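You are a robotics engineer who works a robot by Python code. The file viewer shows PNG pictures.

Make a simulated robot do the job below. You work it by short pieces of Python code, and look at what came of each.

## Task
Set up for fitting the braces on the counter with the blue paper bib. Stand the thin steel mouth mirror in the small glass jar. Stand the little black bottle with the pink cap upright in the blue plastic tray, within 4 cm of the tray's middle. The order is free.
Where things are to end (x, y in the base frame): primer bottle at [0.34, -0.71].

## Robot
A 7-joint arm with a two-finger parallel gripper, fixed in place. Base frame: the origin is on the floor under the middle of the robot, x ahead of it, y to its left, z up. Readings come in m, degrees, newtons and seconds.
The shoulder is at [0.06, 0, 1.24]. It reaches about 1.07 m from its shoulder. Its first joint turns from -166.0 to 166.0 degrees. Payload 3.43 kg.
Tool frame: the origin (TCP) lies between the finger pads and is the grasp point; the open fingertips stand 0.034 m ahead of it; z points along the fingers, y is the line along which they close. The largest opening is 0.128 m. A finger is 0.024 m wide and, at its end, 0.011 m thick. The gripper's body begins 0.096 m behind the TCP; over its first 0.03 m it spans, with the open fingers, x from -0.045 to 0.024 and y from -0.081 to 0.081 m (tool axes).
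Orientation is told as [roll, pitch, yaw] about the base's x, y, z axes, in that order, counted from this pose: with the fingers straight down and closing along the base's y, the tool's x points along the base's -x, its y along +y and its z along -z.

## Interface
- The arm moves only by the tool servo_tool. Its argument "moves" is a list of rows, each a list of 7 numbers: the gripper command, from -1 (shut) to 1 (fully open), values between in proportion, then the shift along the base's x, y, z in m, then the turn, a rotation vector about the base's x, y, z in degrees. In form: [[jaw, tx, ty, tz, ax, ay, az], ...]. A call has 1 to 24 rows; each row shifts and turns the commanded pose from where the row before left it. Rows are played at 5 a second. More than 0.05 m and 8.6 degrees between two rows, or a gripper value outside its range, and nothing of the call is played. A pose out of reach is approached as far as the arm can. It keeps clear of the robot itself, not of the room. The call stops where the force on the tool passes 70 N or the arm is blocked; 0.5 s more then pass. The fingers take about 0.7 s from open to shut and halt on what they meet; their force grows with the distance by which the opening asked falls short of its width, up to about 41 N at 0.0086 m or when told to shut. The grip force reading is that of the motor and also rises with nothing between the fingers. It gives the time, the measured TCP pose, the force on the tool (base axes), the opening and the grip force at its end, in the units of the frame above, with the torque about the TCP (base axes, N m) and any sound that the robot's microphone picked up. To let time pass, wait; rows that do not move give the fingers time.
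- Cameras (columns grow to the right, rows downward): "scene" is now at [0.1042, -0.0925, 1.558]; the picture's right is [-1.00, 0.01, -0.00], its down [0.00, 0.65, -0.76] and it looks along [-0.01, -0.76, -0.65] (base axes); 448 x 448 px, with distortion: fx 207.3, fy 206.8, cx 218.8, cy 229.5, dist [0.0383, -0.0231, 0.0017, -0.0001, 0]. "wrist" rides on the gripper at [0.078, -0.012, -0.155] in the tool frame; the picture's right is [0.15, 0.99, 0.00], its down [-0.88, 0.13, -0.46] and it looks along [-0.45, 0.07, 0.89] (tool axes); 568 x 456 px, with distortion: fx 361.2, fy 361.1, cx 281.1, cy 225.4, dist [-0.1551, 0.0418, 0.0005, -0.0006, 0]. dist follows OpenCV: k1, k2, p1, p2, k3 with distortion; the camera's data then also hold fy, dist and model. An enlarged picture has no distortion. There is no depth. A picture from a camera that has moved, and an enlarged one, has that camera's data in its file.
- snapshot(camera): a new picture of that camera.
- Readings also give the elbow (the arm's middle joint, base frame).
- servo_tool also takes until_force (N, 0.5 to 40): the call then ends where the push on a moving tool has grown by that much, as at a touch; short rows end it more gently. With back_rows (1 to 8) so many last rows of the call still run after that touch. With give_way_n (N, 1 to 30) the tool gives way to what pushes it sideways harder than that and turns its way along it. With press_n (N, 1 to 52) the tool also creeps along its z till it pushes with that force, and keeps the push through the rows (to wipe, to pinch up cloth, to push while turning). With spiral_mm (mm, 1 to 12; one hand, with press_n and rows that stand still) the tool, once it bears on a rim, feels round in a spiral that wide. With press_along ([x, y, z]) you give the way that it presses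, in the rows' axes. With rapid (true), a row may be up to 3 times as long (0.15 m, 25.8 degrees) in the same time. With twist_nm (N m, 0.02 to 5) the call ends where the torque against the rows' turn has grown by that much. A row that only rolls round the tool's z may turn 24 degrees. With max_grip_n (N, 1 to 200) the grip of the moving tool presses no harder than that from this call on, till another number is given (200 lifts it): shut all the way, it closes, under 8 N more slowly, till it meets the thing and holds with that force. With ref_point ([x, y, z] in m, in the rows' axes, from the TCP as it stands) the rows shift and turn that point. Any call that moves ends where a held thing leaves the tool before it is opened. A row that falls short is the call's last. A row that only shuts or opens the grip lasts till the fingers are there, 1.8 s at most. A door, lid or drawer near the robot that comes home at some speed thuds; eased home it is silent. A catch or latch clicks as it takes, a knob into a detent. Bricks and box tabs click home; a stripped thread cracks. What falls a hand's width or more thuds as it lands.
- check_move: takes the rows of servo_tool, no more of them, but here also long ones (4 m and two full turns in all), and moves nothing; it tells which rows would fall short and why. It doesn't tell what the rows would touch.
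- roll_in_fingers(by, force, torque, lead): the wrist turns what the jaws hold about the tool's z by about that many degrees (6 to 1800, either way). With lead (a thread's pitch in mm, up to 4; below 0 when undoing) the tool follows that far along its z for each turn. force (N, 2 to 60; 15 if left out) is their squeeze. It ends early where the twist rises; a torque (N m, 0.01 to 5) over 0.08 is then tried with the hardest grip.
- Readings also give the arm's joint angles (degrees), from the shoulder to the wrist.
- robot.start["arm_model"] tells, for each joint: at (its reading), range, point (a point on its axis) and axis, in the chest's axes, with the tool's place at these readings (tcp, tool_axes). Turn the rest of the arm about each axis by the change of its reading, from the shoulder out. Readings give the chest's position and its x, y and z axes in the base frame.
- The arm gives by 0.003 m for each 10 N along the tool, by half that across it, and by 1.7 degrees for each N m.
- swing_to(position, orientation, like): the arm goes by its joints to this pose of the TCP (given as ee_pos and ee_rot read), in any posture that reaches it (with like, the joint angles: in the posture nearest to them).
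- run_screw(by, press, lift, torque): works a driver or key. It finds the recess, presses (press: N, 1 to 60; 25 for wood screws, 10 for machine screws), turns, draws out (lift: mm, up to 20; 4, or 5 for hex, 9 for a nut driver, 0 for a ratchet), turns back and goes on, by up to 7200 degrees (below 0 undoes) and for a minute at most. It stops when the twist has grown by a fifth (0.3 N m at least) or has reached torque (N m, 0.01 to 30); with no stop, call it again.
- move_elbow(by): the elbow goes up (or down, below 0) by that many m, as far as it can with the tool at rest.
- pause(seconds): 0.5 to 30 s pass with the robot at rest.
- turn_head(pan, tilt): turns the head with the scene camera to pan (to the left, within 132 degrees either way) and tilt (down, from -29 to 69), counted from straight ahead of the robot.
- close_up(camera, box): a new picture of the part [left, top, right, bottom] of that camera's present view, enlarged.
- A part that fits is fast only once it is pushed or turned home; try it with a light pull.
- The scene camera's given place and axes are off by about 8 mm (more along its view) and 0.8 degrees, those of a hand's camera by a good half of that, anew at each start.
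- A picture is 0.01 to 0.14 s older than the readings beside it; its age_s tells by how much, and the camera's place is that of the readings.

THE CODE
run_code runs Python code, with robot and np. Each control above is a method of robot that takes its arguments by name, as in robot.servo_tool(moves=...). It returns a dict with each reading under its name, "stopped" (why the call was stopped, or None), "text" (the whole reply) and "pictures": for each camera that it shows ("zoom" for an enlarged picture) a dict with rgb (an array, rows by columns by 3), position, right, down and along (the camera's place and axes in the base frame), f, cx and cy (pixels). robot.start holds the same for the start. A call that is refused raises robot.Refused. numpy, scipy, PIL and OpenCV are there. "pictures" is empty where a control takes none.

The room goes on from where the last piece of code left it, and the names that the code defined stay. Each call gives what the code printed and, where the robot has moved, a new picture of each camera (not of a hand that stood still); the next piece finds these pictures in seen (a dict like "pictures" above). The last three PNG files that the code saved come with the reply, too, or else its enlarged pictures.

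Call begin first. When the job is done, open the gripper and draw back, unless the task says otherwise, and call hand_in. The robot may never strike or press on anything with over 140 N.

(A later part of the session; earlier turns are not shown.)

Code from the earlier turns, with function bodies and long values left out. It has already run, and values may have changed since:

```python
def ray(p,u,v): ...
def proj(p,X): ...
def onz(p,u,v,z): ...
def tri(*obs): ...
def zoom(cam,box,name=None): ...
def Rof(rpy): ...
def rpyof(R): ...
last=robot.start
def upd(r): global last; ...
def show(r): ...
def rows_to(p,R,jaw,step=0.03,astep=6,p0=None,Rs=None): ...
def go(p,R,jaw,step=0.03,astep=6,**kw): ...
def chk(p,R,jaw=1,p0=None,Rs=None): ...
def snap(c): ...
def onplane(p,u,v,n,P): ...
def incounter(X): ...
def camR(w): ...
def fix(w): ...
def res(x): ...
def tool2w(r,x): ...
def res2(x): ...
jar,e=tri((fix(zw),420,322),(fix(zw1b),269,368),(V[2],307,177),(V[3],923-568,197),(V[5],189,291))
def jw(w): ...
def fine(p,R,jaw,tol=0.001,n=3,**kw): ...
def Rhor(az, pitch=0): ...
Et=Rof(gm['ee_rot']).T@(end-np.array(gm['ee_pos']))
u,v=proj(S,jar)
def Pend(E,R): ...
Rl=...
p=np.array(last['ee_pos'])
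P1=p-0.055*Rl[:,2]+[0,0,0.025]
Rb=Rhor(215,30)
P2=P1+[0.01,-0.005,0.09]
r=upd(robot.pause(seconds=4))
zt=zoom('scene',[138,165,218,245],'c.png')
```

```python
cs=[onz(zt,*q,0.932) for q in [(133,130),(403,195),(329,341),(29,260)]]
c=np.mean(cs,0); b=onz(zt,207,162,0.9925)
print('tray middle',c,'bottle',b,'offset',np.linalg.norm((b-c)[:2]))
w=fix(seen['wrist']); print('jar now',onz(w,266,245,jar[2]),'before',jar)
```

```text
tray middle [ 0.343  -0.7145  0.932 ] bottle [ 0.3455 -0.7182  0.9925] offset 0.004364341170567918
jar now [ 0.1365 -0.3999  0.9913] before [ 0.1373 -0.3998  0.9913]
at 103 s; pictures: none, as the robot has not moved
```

Request:
hand_in()

```text
Handed in.
```

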